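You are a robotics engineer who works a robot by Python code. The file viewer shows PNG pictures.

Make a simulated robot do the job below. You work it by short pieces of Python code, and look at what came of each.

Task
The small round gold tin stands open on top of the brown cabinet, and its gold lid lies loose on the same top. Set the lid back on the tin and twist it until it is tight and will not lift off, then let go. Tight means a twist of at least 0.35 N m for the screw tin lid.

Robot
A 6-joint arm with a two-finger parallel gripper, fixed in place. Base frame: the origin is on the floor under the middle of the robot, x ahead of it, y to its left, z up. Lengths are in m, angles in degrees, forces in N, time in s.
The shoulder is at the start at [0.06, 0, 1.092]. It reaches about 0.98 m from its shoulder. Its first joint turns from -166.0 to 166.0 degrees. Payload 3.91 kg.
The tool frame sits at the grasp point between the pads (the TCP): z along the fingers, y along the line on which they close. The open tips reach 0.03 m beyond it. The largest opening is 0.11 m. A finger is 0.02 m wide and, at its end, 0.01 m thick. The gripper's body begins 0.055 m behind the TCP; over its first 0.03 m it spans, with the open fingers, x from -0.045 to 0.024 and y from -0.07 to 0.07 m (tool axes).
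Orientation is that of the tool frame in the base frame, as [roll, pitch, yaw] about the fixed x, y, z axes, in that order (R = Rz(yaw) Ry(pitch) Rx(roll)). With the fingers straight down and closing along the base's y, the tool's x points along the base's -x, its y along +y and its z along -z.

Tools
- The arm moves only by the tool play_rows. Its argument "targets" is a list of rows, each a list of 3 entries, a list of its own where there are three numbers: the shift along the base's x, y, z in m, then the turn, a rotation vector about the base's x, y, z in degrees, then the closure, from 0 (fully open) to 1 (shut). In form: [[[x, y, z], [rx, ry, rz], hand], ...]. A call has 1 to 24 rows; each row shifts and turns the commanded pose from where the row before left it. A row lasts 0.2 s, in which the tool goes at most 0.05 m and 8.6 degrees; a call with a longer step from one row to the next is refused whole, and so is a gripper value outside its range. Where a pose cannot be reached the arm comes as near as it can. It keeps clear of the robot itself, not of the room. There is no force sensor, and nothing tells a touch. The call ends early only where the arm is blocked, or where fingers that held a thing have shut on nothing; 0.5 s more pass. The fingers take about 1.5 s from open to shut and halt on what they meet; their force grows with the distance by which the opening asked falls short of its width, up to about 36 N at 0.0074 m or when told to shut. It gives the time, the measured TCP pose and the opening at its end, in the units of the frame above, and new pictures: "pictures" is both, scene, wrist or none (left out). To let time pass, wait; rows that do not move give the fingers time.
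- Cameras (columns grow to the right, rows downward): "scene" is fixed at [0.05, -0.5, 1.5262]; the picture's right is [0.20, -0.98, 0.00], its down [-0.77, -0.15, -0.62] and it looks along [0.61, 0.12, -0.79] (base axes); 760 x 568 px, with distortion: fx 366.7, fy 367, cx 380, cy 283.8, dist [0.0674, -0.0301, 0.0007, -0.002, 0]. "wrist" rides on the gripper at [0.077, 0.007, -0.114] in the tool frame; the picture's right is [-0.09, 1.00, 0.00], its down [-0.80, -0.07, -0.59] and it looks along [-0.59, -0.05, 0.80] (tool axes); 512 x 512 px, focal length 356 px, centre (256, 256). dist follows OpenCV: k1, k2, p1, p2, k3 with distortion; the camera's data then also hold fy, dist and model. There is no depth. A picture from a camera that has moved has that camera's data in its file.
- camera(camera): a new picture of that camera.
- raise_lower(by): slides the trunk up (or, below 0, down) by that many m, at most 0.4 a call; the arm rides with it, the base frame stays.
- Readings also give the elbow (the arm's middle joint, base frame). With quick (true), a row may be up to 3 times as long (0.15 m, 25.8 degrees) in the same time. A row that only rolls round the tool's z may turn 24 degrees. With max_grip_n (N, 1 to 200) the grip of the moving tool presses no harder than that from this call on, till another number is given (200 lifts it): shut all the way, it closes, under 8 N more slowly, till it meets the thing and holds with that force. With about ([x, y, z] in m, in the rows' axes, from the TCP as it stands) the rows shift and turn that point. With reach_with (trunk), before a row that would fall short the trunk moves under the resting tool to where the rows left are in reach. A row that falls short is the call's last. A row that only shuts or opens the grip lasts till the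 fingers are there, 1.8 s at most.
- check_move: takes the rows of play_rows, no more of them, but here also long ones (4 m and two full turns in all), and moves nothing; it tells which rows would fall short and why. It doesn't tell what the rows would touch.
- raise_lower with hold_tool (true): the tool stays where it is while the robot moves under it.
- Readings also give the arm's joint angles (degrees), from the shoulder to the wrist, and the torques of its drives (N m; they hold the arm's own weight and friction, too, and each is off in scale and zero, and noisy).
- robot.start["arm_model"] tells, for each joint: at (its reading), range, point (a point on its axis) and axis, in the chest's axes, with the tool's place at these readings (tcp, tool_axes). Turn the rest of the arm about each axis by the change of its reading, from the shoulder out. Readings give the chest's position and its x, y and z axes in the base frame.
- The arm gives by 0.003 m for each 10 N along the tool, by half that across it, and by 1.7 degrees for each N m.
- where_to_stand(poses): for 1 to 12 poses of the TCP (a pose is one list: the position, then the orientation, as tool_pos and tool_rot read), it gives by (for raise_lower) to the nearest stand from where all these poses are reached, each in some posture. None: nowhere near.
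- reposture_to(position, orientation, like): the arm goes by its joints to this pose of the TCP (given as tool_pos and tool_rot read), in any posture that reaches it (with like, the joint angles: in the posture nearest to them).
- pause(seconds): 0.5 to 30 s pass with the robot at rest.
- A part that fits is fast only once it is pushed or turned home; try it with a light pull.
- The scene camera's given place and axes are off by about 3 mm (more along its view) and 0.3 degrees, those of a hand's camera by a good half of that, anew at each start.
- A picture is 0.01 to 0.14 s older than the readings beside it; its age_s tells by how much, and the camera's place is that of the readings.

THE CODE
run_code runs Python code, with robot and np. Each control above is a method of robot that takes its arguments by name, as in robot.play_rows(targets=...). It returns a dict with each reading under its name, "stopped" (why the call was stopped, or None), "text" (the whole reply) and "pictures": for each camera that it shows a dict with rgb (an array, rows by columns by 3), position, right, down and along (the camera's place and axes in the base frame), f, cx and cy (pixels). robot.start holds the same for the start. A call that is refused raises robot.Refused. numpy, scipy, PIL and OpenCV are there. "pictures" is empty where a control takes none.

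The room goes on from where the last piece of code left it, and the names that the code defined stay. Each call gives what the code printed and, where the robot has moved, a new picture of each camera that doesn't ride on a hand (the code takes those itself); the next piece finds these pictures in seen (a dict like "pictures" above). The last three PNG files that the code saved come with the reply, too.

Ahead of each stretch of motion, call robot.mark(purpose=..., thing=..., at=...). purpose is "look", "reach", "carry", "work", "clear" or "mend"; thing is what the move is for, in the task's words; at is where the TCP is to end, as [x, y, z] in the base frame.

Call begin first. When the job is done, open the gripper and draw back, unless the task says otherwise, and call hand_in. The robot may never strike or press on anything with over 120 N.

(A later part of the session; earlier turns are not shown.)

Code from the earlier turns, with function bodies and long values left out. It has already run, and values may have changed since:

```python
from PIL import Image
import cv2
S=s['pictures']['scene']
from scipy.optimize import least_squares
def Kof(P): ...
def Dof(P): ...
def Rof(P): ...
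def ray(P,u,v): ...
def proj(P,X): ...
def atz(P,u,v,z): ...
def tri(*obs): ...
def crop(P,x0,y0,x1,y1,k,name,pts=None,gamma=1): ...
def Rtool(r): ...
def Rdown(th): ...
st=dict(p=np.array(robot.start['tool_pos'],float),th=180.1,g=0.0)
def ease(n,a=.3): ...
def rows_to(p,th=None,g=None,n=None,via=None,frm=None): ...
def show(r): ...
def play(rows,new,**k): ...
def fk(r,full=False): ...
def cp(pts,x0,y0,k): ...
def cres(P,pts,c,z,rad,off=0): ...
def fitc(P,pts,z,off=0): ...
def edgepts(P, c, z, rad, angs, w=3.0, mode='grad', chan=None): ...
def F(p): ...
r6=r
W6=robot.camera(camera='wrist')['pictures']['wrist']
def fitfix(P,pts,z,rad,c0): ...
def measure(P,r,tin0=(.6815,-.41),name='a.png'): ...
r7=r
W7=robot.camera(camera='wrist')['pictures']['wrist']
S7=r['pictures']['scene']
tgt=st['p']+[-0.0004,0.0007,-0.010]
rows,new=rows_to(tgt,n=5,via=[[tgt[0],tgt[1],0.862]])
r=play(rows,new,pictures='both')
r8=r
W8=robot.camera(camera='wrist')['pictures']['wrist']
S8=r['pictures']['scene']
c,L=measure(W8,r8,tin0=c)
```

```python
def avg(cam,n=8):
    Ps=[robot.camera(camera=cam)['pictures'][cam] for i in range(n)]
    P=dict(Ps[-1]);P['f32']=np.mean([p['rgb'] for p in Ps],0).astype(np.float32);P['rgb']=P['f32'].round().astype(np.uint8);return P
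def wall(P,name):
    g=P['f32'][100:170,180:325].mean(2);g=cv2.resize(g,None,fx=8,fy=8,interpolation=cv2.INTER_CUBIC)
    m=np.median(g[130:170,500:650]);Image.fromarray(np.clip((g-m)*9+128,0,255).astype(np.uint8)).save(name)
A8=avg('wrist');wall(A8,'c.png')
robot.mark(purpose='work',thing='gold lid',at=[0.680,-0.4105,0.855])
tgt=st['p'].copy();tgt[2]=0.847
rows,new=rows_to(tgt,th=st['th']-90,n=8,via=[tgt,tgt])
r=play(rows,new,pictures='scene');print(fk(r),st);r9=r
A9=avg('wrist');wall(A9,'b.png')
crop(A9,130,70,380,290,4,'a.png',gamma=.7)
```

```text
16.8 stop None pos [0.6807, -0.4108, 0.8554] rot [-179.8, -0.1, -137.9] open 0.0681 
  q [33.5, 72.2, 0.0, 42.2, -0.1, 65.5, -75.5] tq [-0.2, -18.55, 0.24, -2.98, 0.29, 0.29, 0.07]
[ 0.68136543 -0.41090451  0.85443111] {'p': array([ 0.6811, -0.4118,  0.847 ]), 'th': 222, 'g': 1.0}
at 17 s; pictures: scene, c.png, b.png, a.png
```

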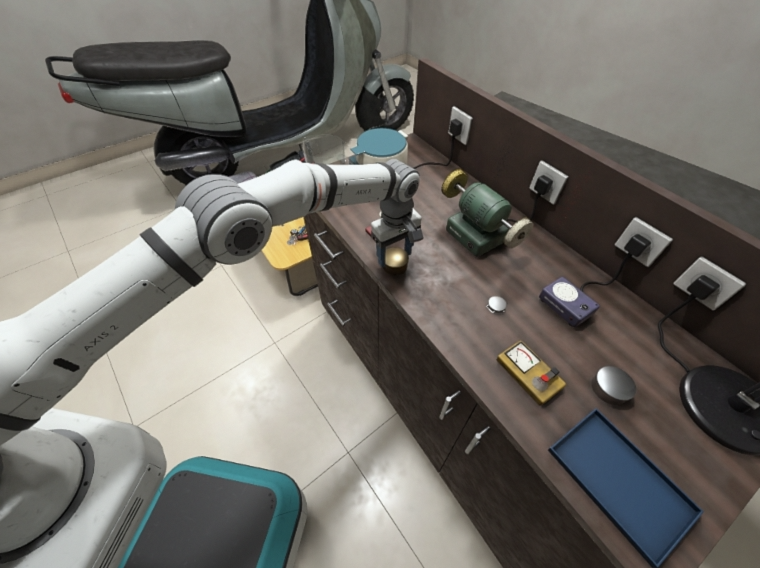

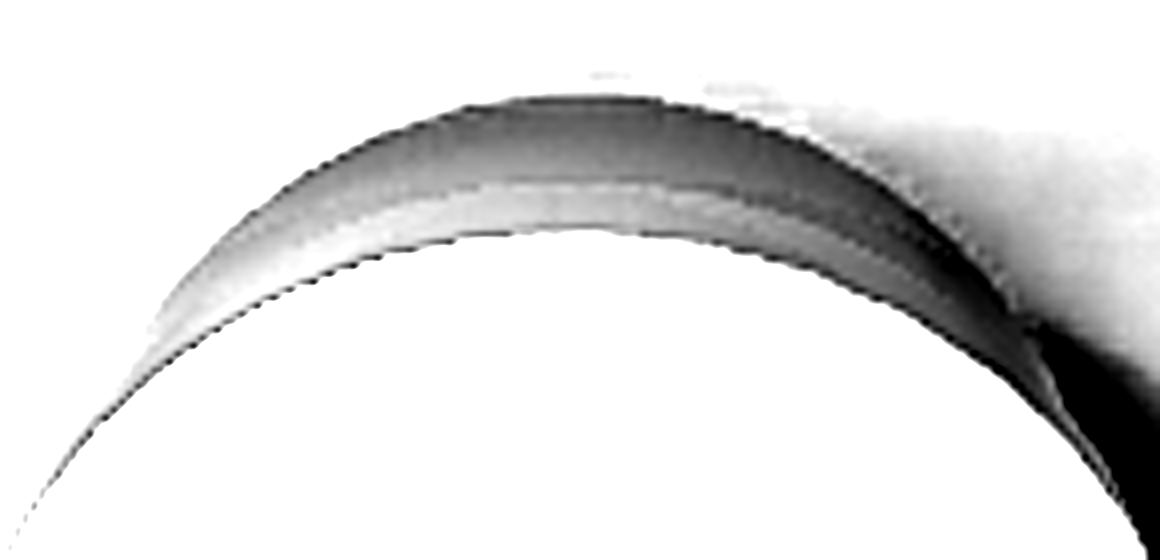

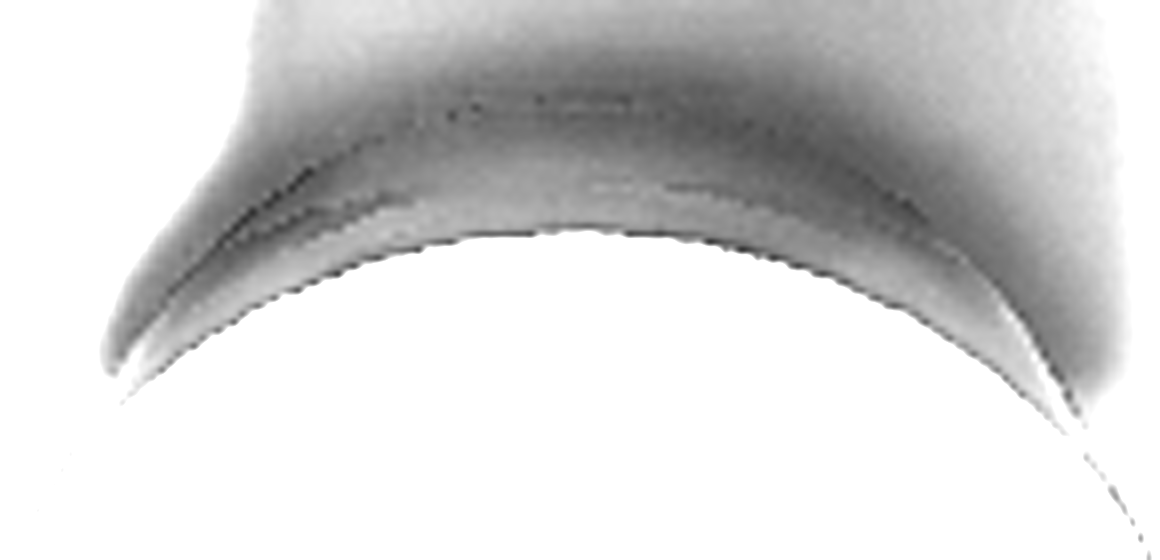

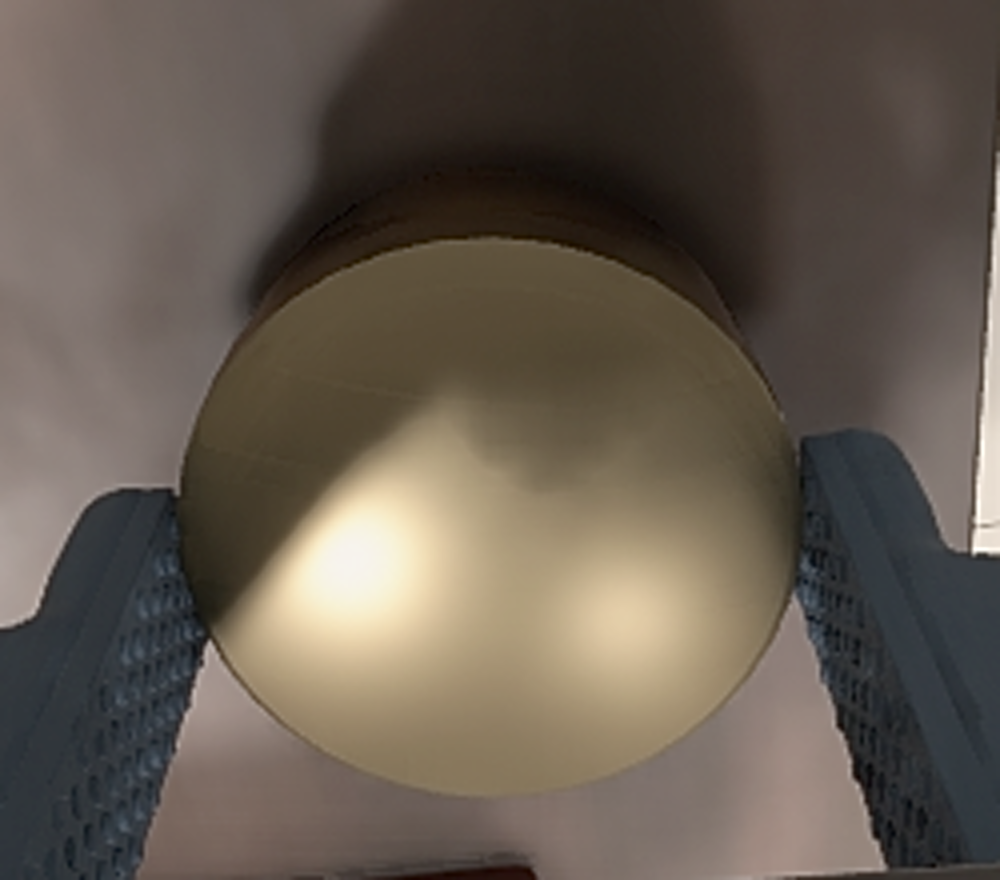

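```python
tgt=st['p'].copy();tgt[2]=0.843
rows,new=rows_to(tgt,th=st['th']-100,n=8,via=[tgt,tgt])
r=play(rows,new,pictures='scene');print(fk(r),st);r10=r
A10=avg('wrist');wall(A10,'b.png')
crop(A10,0,0,512,320,2,'a.png',gamma=.7)
crop(r['pictures']['scene'],340,165,450,290,8,'c.png',gamma=.7)
```

```text
18.7 stop None pos [0.6808, -0.4119, 0.8548] rot [-179.9, 0.5, 122.4] open 0.0681 
  q [33.5, 72.1, 0.0, 42.7, -0.3, 64.9, 24.1] tq [-1.27, -15.64, 0.13, -1.45, 0.95, -0.11, 0.24]
[ 0.68012811 -0.41094354  0.85415193] {'p': array([ 0.6811, -0.4118,  0.843 ]), 'th': 122, 'g': 1.0}
at 19 s; pictures: scene, b.png, a.png, c.png
```

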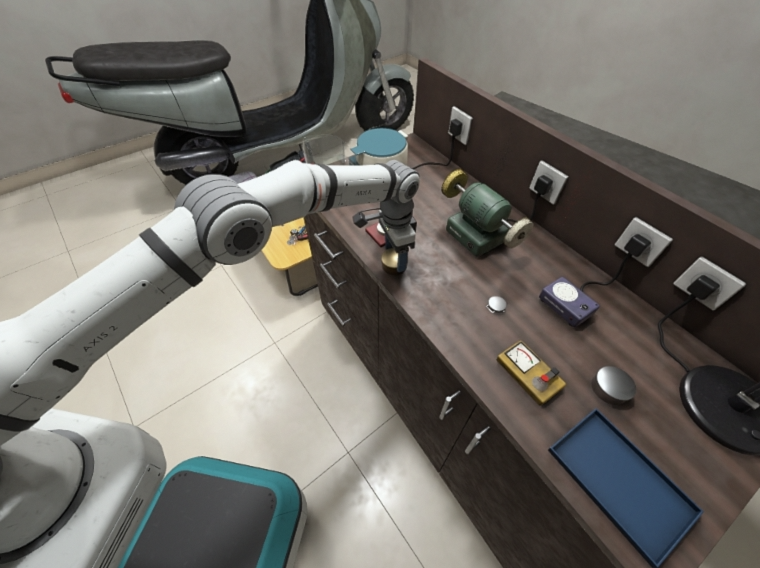

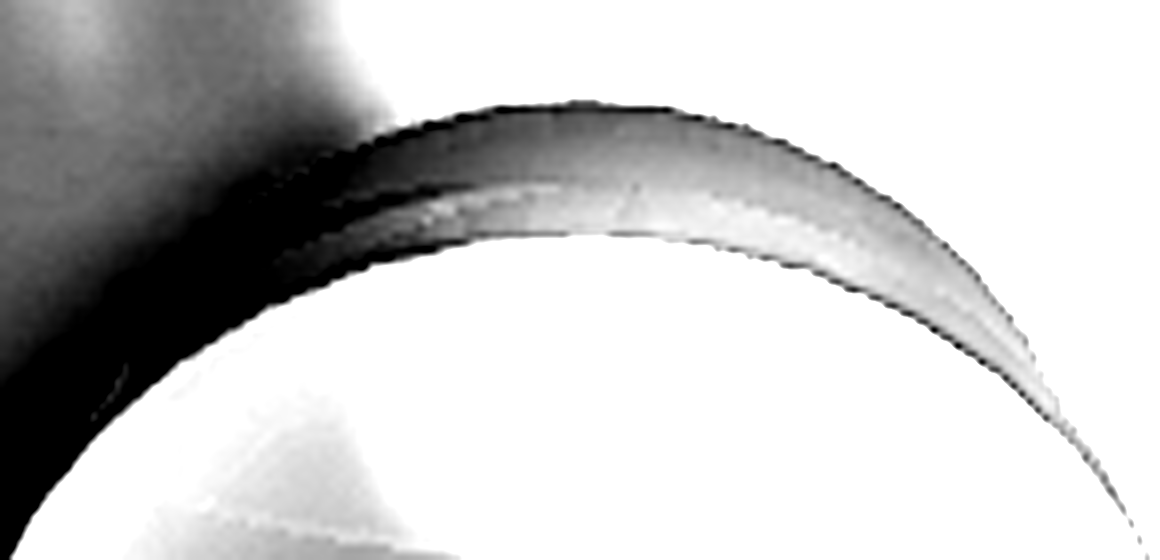

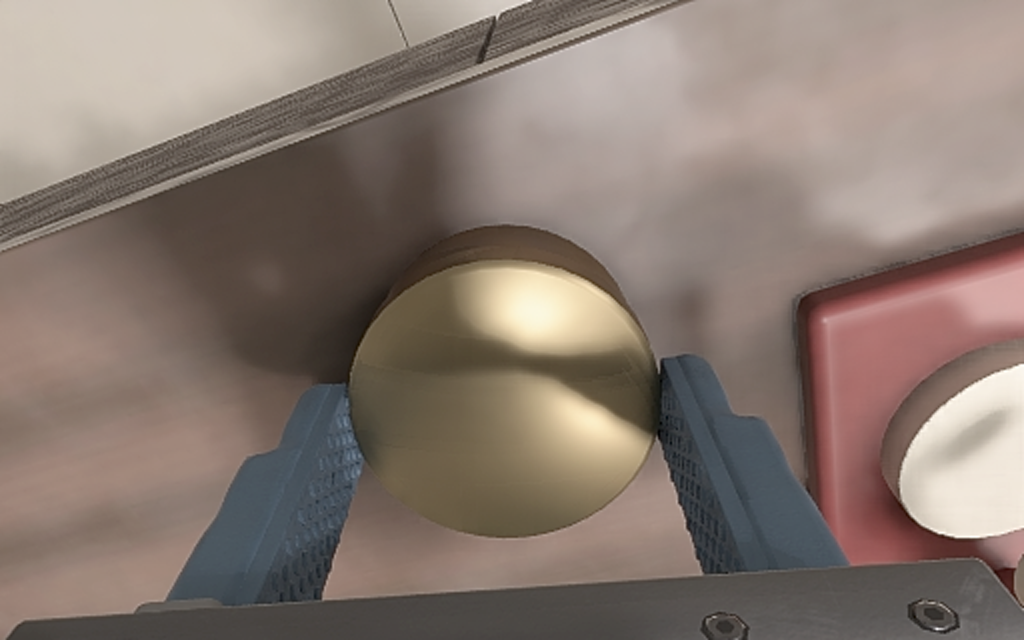

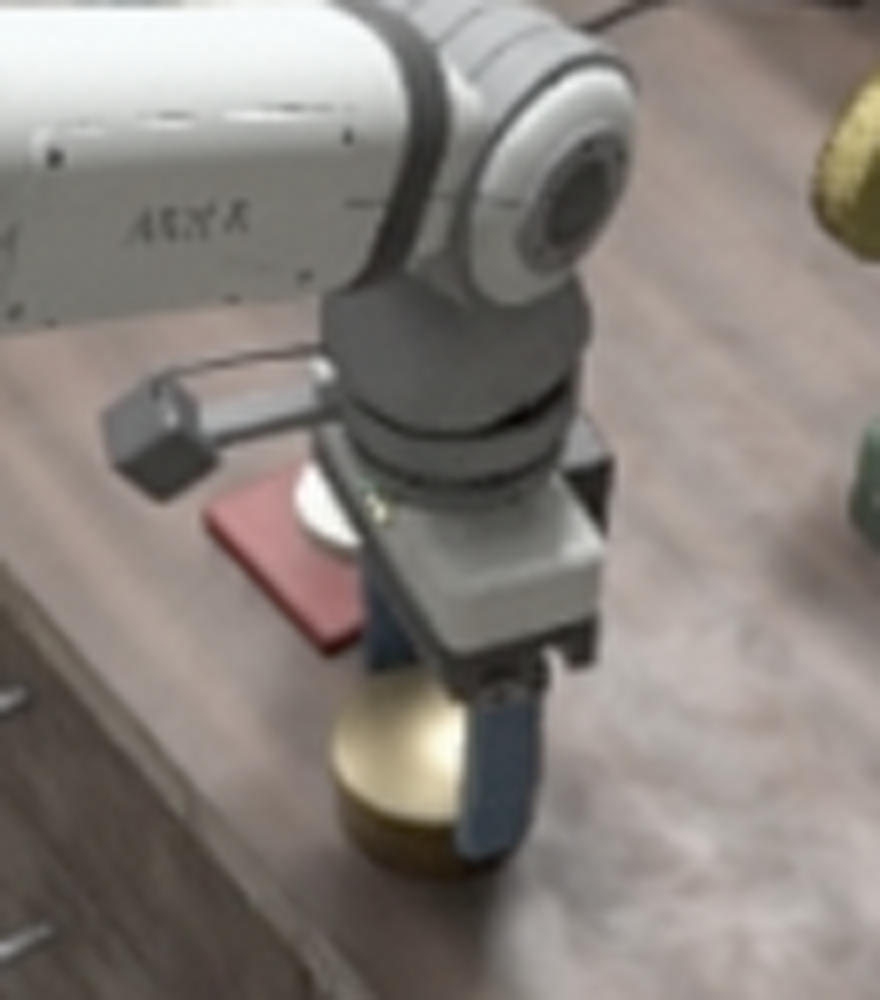

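```python
def force(r):
    t=r['joint torques'];return round((t[1]+29.65)/.745,1),round((t[3]+8.33)/.363,1),round(t[6]-.02,2),round((r['tool_rot'][2]-st['th']+180)%360-180+.1,2)
tgt=st['p'].copy();tgt[2]=0.832
rows,new=rows_to(tgt,n=3)
rows2,new=rows_to(tgt,th=st['th']-18,n=5,frm=new)
r=play(rows+rows2,new,pictures='scene');print(fk(r),st,force(r));r11=r
A11=avg('wrist');wall(A11,'b.png')
crop(A11,0,0,512,320,2,'a.png',gamma=.7)
crop(r['pictures']['scene'],340,165,450,290,8,'c.png',gamma=.7)
```

```text
20.6 stop None pos [0.6818, -0.4108, 0.8541] rot [179.7, 0.9, 104.6] open 0.0681 
  q [33.4, 72.5, 0.0, 42.0, -0.3, 64.8, 42.1] tq [-0.9, -5.57, 0.2, 2.86, 0.76, -0.17, 0.39]
[ 0.68123633 -0.41185747  0.85414965] {'p': array([ 0.6811, -0.4118,  0.832 ]), 'th': 104, 'g': 1.0} (32.3, 30.8, 0.37, 0.7)
at 21 s; pictures: scene, b.png, a.png, c.png
```

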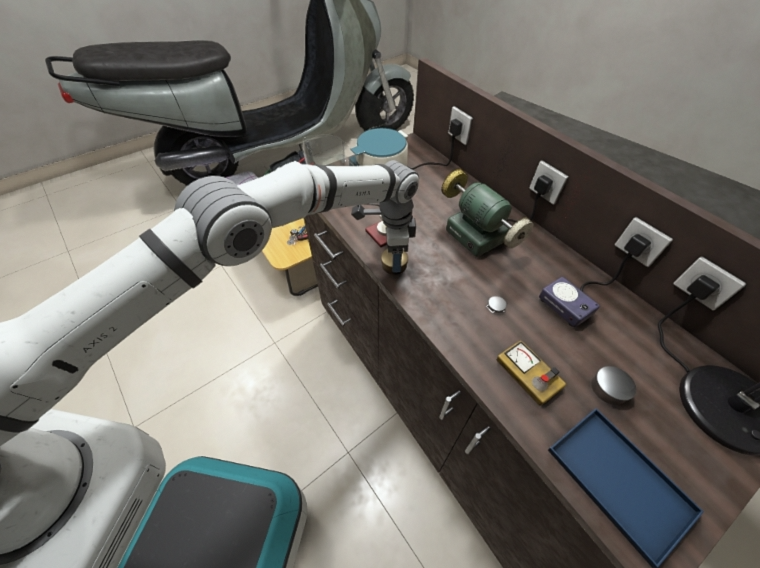

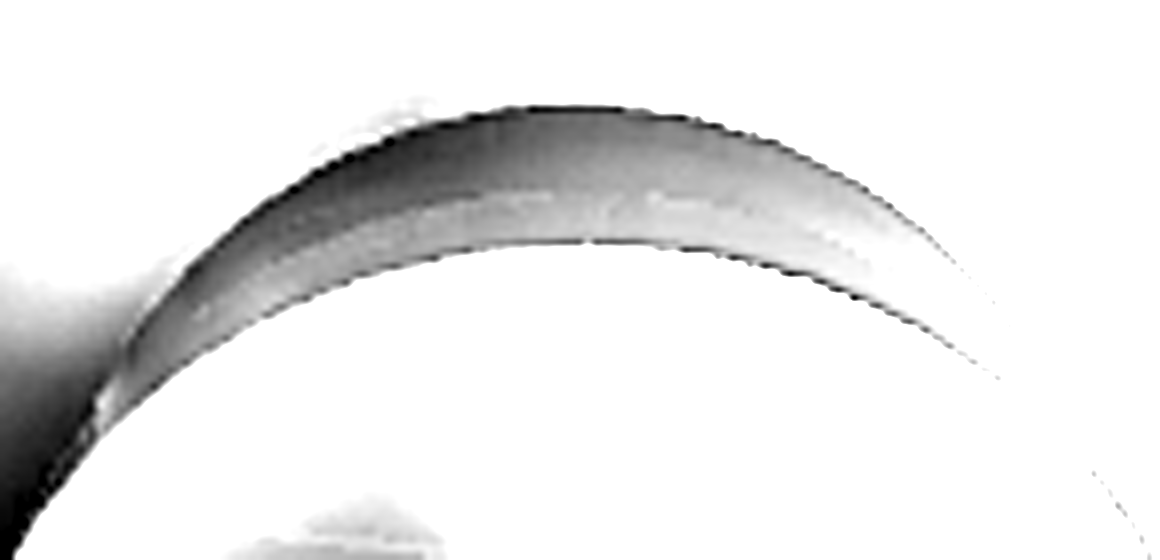

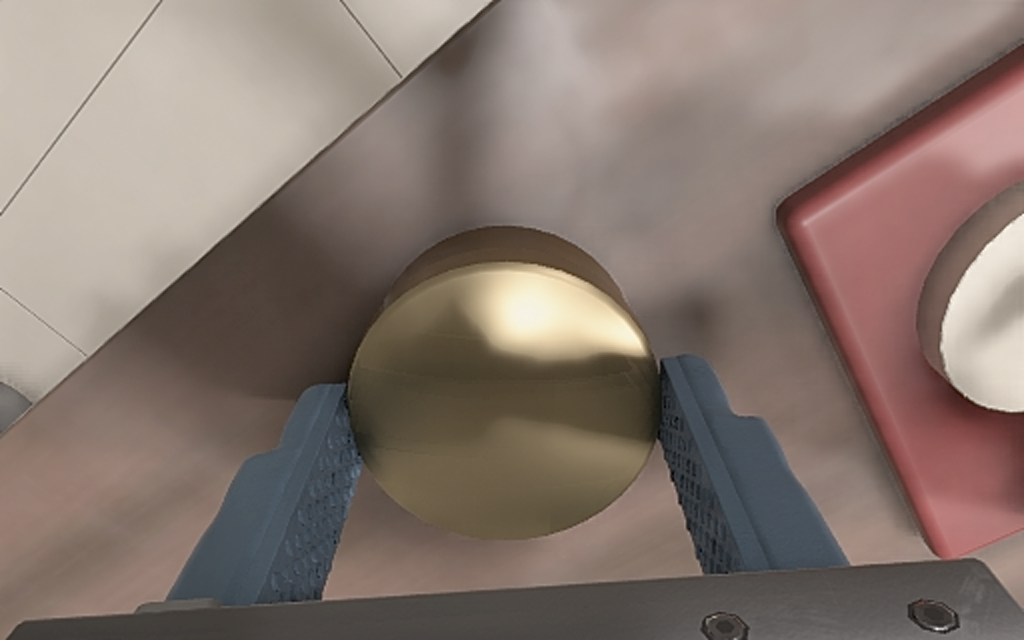

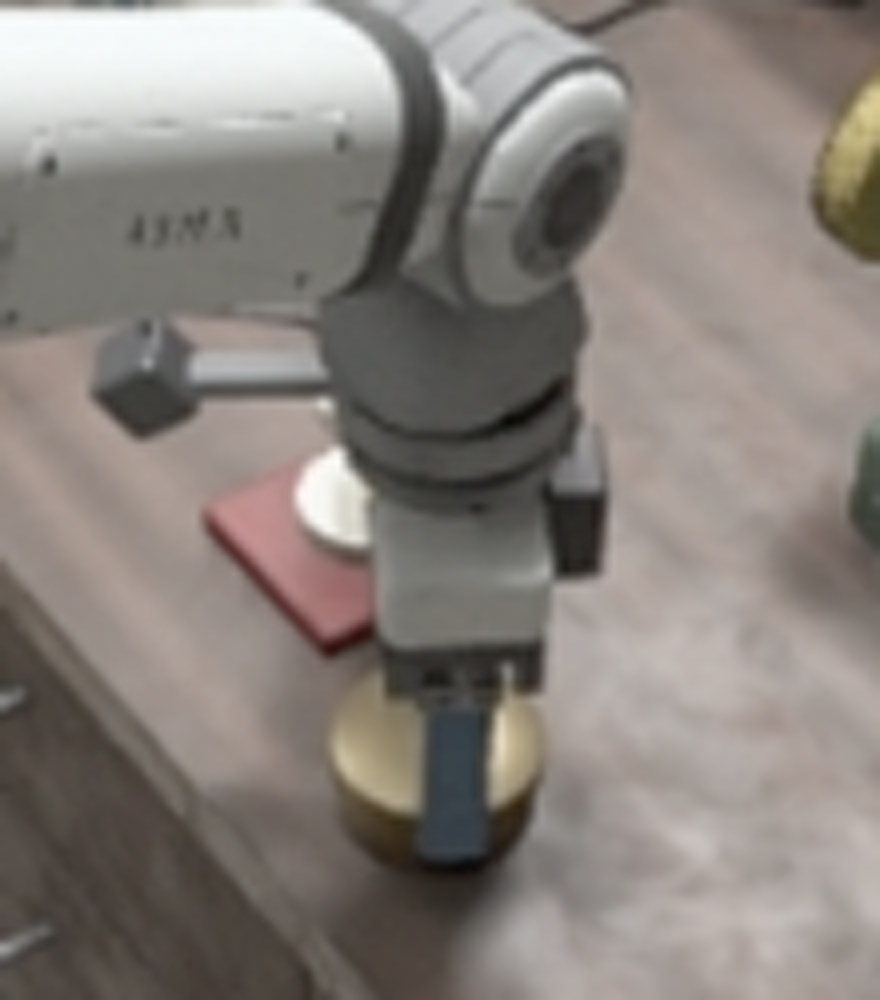

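```python
tgt=st['p'].copy();tgt[2]=0.821
rows,new=rows_to(tgt,n=3)
rows2,new=rows_to(tgt,th=st['th']-22,n=6,frm=new)
r=play(rows+rows2,new,pictures='scene');print(fk(r),st,force(r));r12=r
A12=avg('wrist');wall(A12,'b.png')
crop(A12,0,0,512,320,2,'a.png',gamma=.7)
crop(r['pictures']['scene'],340,165,450,290,8,'c.png',gamma=.7)
```

```text
22.6 stop None pos [0.6804, -0.4124, 0.8408] rot [179.4, 0.2, 82.9] open 0.0681 
  q [33.6, 73.7, 0.0, 41.6, 0.0, 64.1, 63.7] tq [-0.18, -5.44, 0.33, 3.37, 0.57, -0.08, 0.4]
[ 0.68012603 -0.41303393  0.84091862] {'p': array([ 0.6811, -0.4118,  0.821 ]), 'th': 82, 'g': 1.0} (32.5, 32.2, 0.38, 1.0)
at 23 s; pictures: scene, b.png, a.png, c.png
```

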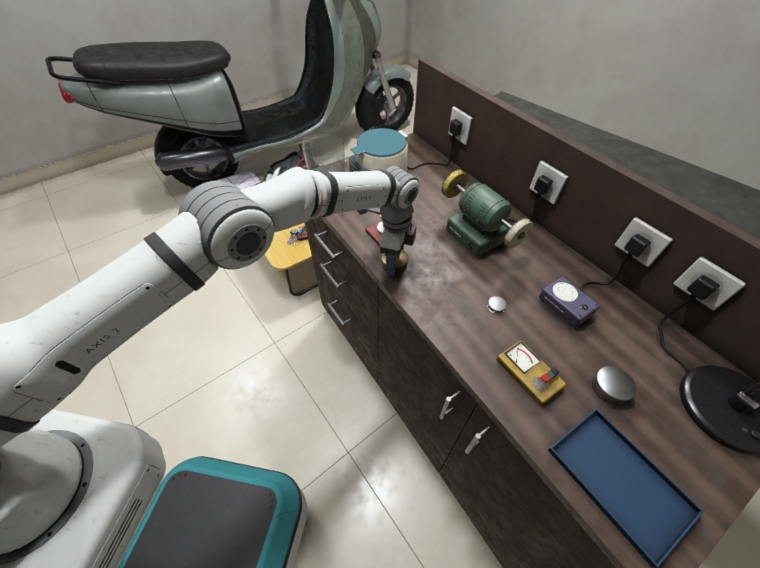

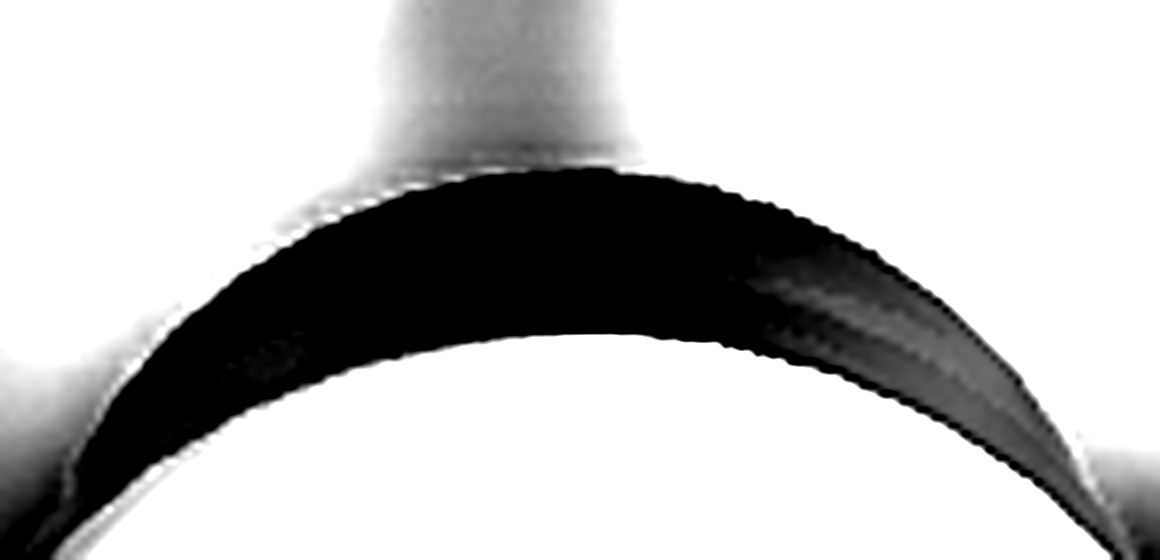

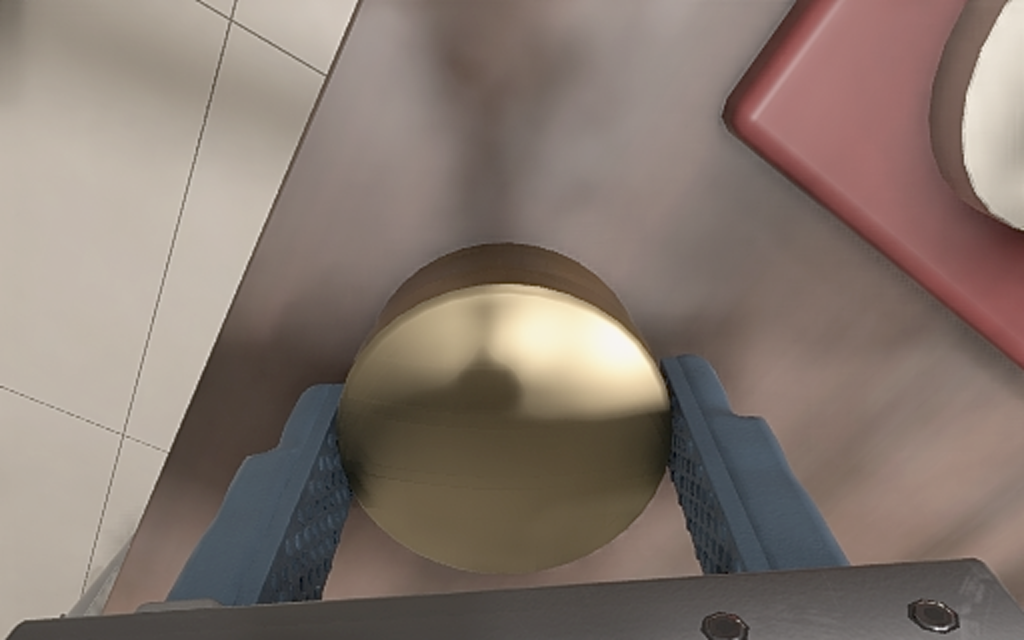

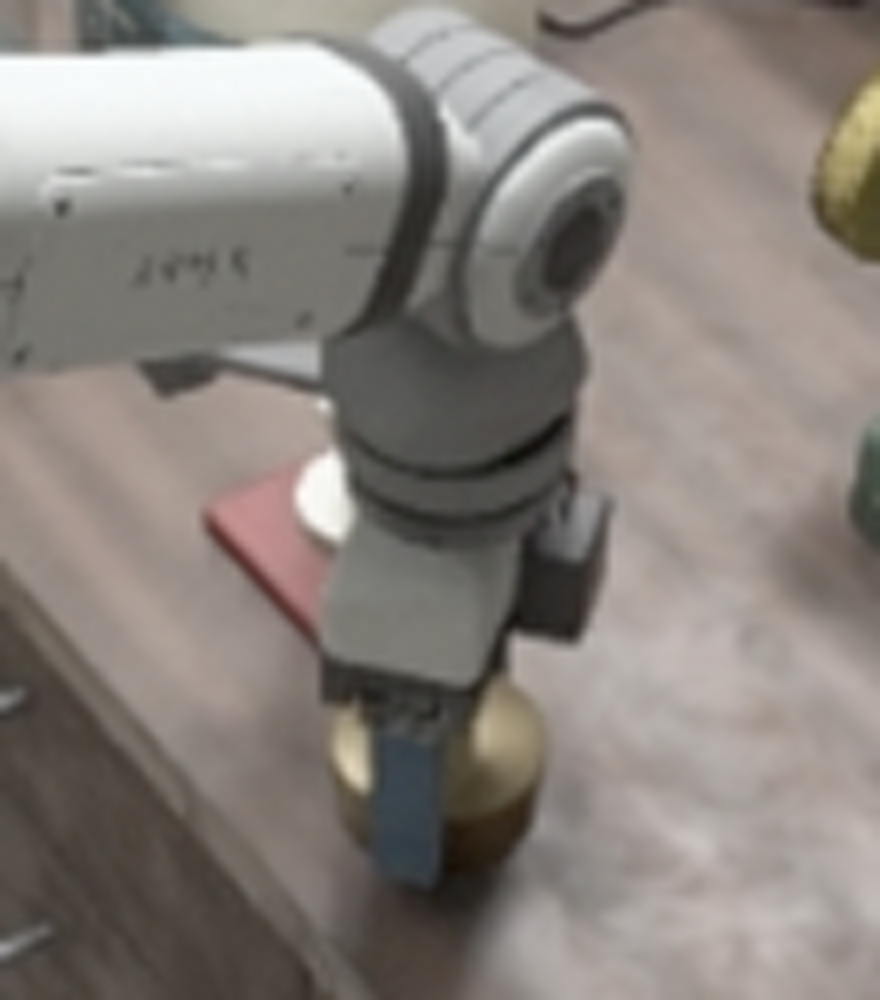

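```python
tgt=st['p'].copy();tgt[2]=0.8465
robot.mark(purpose='work',thing='gold lid',at=[0.680,-0.412,0.8465])
rows,new=rows_to(tgt,n=5)
r=play(rows,new,pictures='scene');print(fk(r),st,force(r));r13=r
A13=avg('wrist',4)
a=np.hstack([cv2.resize(P['rgb'][100:300,155:355],None,fx=3.5,fy=3.5,interpolation=cv2.INTER_CUBIC) for P in (A12,A13)])
Image.fromarray((255*(a/255.)**.7).astype(np.uint8)).save('a.png')
a=np.hstack([cv2.resize(P['rgb'][235:290,370:420],None,fx=10,fy=10,interpolation=cv2.INTER_CUBIC) for P in (S,r12['pictures']['scene'],r13['pictures']['scene'])])
Image.fromarray((255*(a/255.)**.6).astype(np.uint8)).save('b.png')
for P in (A12,A13): print(P['f32'][116:148,248:256].mean((1,2)).round())
```

```text
23.8 stop None pos [0.6791, -0.4101, 0.8464] rot [180.0, -0.1, 81.9] open 0.068 
  q [33.6, 72.3, 0.0, 43.3, 0.0, 64.4, 64.5] tq [-0.53, -29.03, 0.22, -8.45, 0.19, 0.01, 0.07]
[ 0.67864294 -0.41103752  0.8452995 ] {'p': array([ 0.6811, -0.4118,  0.8465]), 'th': 82, 'g': 1.0} (0.8, -0.3, 0.05, 0.0)
[ 62.  61.  59.  61.  62.  40.  25.  29.  29.  28.  30.  30.  31.  32.
  32.  33.  32.  32.  32.  34.  34.  34.  34.  34.  31.  27. 130. 137.
 136. 130. 141. 171.]
[ 52.  51.  48.  49.  50.  34.  27.  30.  30.  29.  30.  29.  29.  29.
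  30.  30.  30.  30.  30.  32.  32.  32.  33.  33.  30.  27. 129. 136.
 133. 125. 135. 162.]
at 24 s; pictures: scene, a.png, b.png
```

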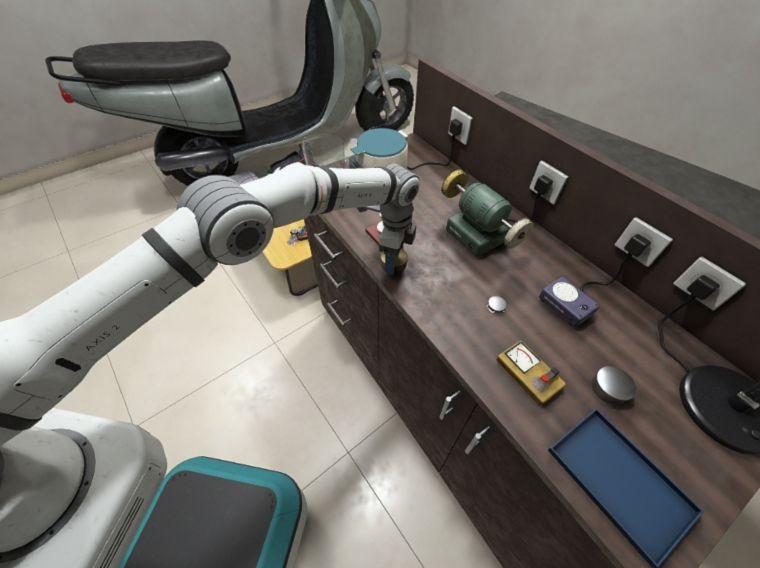

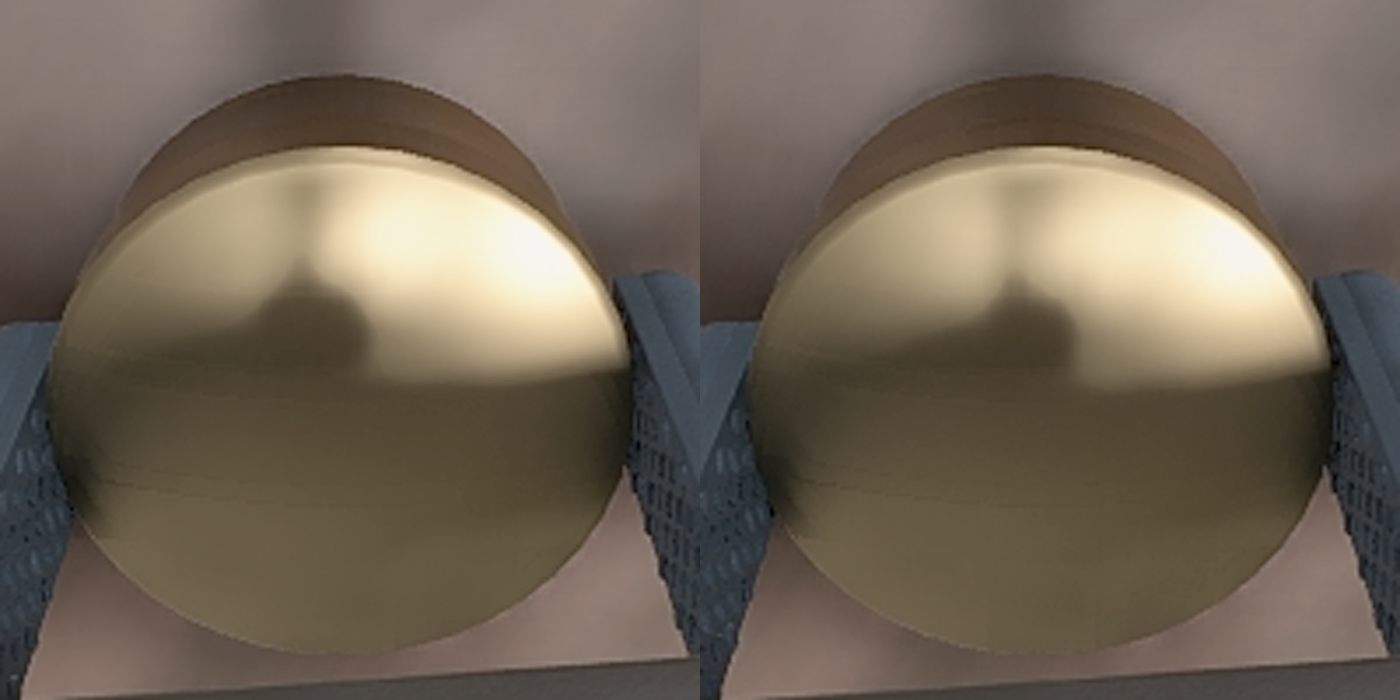

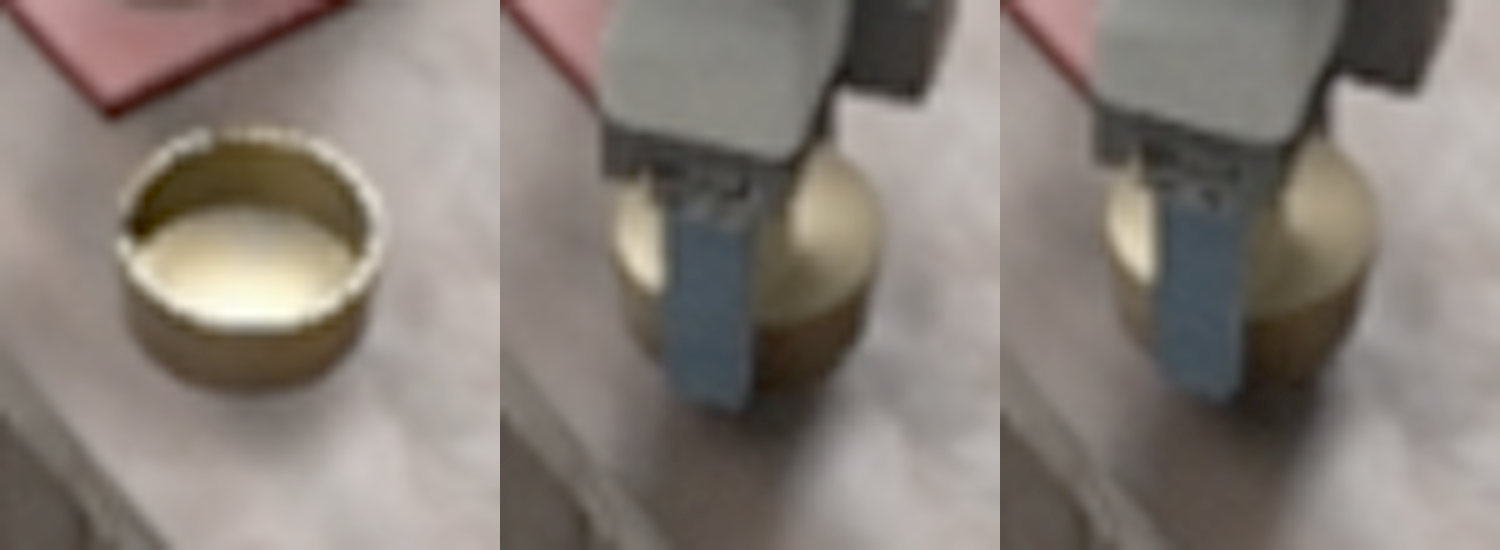

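```python
robot.mark(purpose='work',thing='gold lid',at=[0.680,-0.411,0.8405])
tgt=st['p'].copy();tgt[2]=0.8403
rows,new=rows_to(tgt,n=3)
r=play(rows,new)
robot.mark(purpose='reach',thing='gold lid',at=[0.680,-0.411,0.872])
rows=[[[0,0,0],[0,0,0],0.27]];new=dict(st,g=0.27)
tgt=tgt.copy();tgt[2]=0.872
rows2,new=rows_to(tgt,th=112,n=6,frm=new)
rows+=rows2+[[[0,0,0],[0,0,0],0.545]];new['g']=0.545
r=play(rows,new,pictures='scene');print(fk(r),st,force(r));r14=r
A14=avg('wrist',4)
crop(A14,130,70,380,290,5,'a.png',gamma=.7)
crop(r['pictures']['scene'],360,215,440,295,12,'b.png',gamma=.7)
```

```text
24.7 stop None pos [0.68, -0.4125, 0.8412] rot [179.8, 0.1, 81.8] open 0.068 
  q [33.6, 72.9, 0.0, 42.7, 0.0, 64.2, 64.4] tq [-1.11, -27.74, 0.15, -7.44, 0.18, 0.17, 0.06]
27.9 stop None pos [0.6807, -0.4124, 0.8708] rot [179.8, 0.2, 112.1] open 0.0503 
  q [33.6, 70.2, 0.0, 43.5, 0.1, 66.0, 34.2] tq [-0.34, -29.12, 0.14, -8.48, 0.24, -0.06, 0.02]
[ 0.68020502 -0.41185467  0.87146448] {'p': array([ 0.6811, -0.4118,  0.872 ]), 'th': 112, 'g': 0.545} (0.7, -0.4, 0.0, 0.2)
at 28 s; pictures: scene, a.png, b.png
```

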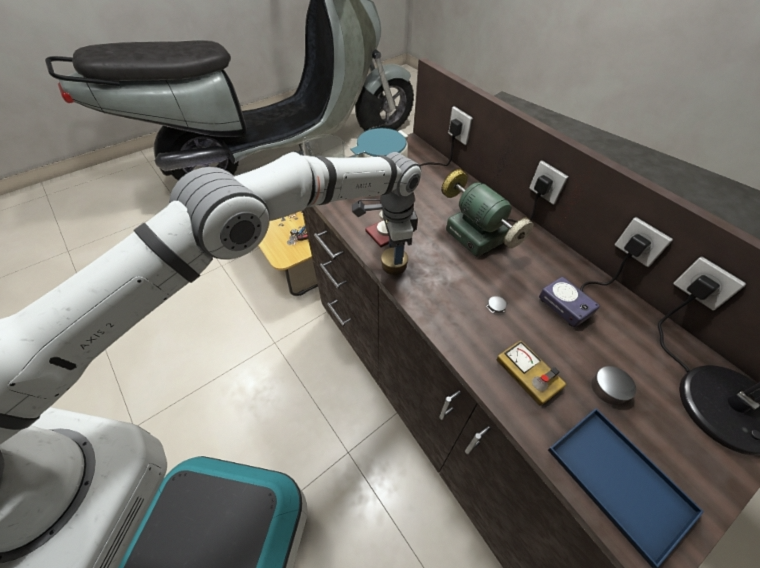

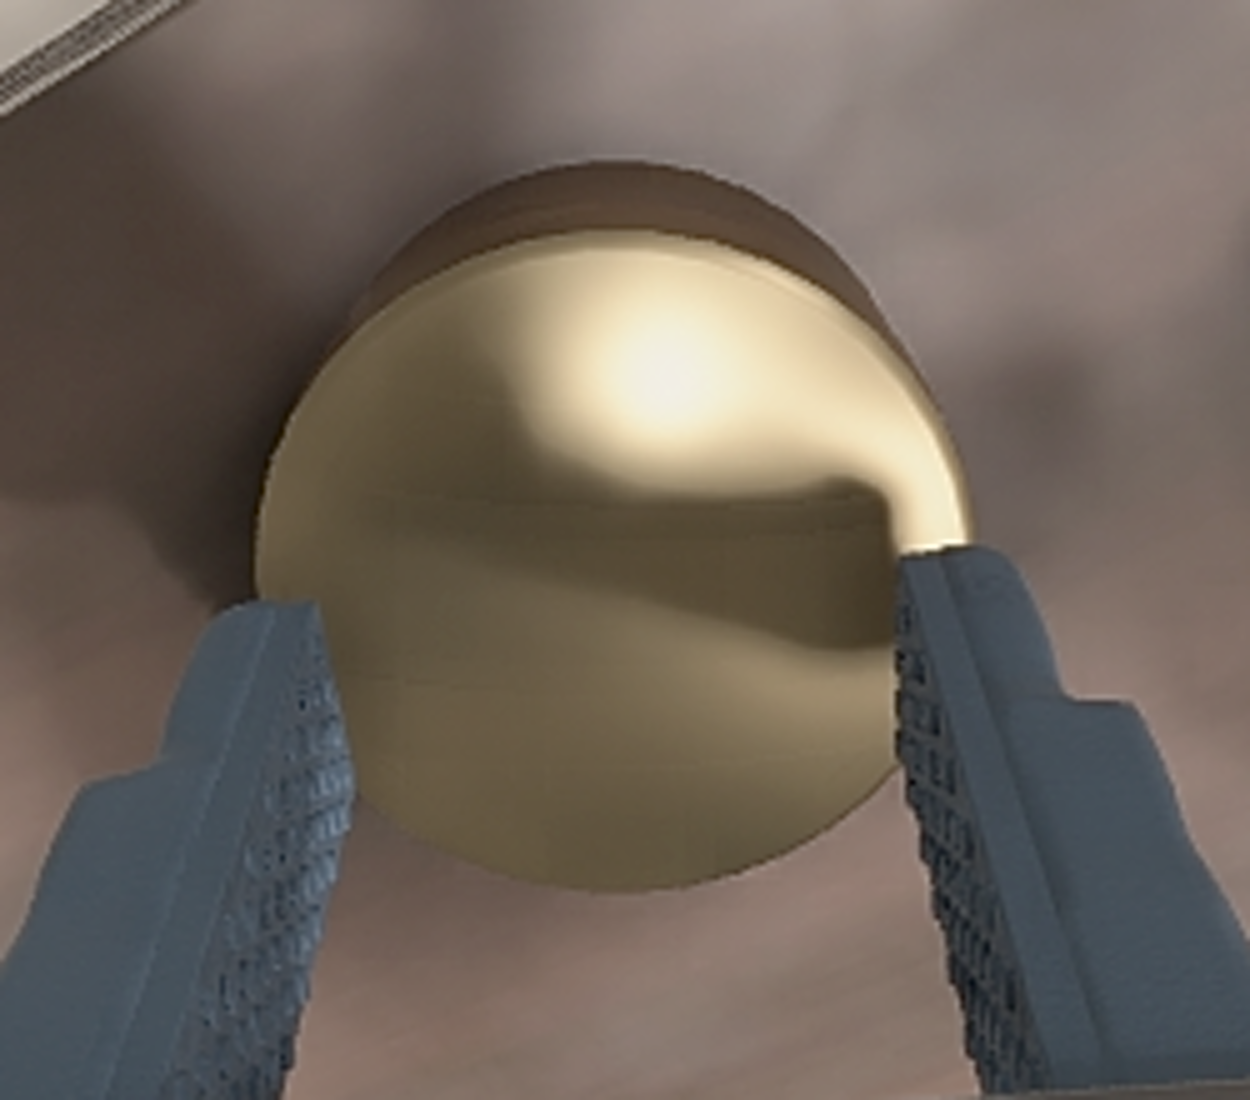

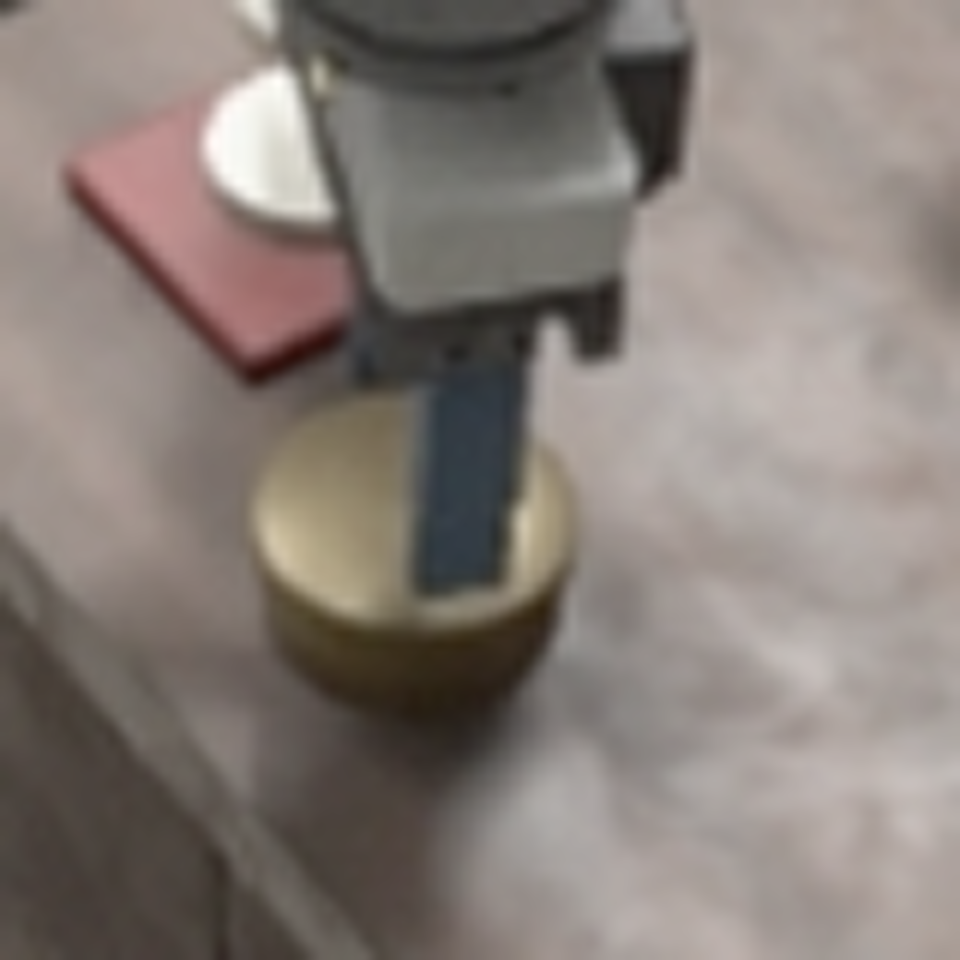

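```python
pts=cp([(615,228),(760,252),(880,335),(950,445),(850,803),(740,868),(620,892),(500,873),(400,825),(256,550),(290,418),(380,312),(490,250)],130,70,5)
c,e=fitc(A14,pts,.832,.5);T=np.array(r14['tool_pos']);Rt=Rtool(r14).as_matrix()
d=Rt.T@(np.r_[c[:2],.832]-T);print(c,e,d.round(4))
assert np.hypot(d[0],d[1]+.0012)<.0025
robot.mark(purpose='work',thing='gold lid',at=[0.680,-0.4115,0.863])
tgt=st['p'].copy();tgt[2]=0.829
rows=[[[0,0,dz],[0,0,0],st['g']] for dz in (-.004,-.004,-.005,-.008,-.009,-.008,-.005)]
r=play(rows,dict(p=tgt),pictures='wrist');print(force(r));r15=r
if r['stopped'] is None and 35<force(r)[0]<75 and r['tool_pos'][2]>.858:
    rows,new=rows_to(tgt,th=st['th']-28,n=8)
    r=play(rows,new,pictures='both');print(force(r));r16=r
    crop(r['pictures']['wrist'],130,70,380,290,4,'b.png',gamma=.7)
crop(r15['pictures']['wrist'],130,70,380,290,4,'a.png',gamma=.7)
```

```text
[ 0.6794 -0.4117  0.034 ] 0.00024 [ 0.0013 -0.0011  0.0388]
29.6 stop None pos [0.6799, -0.4104, 0.8614] rot [179.7, 1.0, 112.0] open 0.0504 
  q [33.4, 72.0, 0.0, 42.2, -0.4, 65.2, 34.7] tq [-1.44, 7.82, 0.02, 9.53, 0.54, -0.36, 0.08]
(50.3, 49.2, 0.06, 0.1)
31.4 stop None pos [0.6807, -0.4134, 0.8617] rot [179.4, 1.0, 85.3] open 0.0504 
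  q [33.5, 72.3, 0.0, 41.4, -0.6, 65.7, 61.4] tq [-2.95, 8.12, 0.25, 9.5, 1.73, -0.4, 0.61]
(50.7, 49.1, 0.59, 1.4)
at 31 s; pictures: scene, b.png, a.png
```

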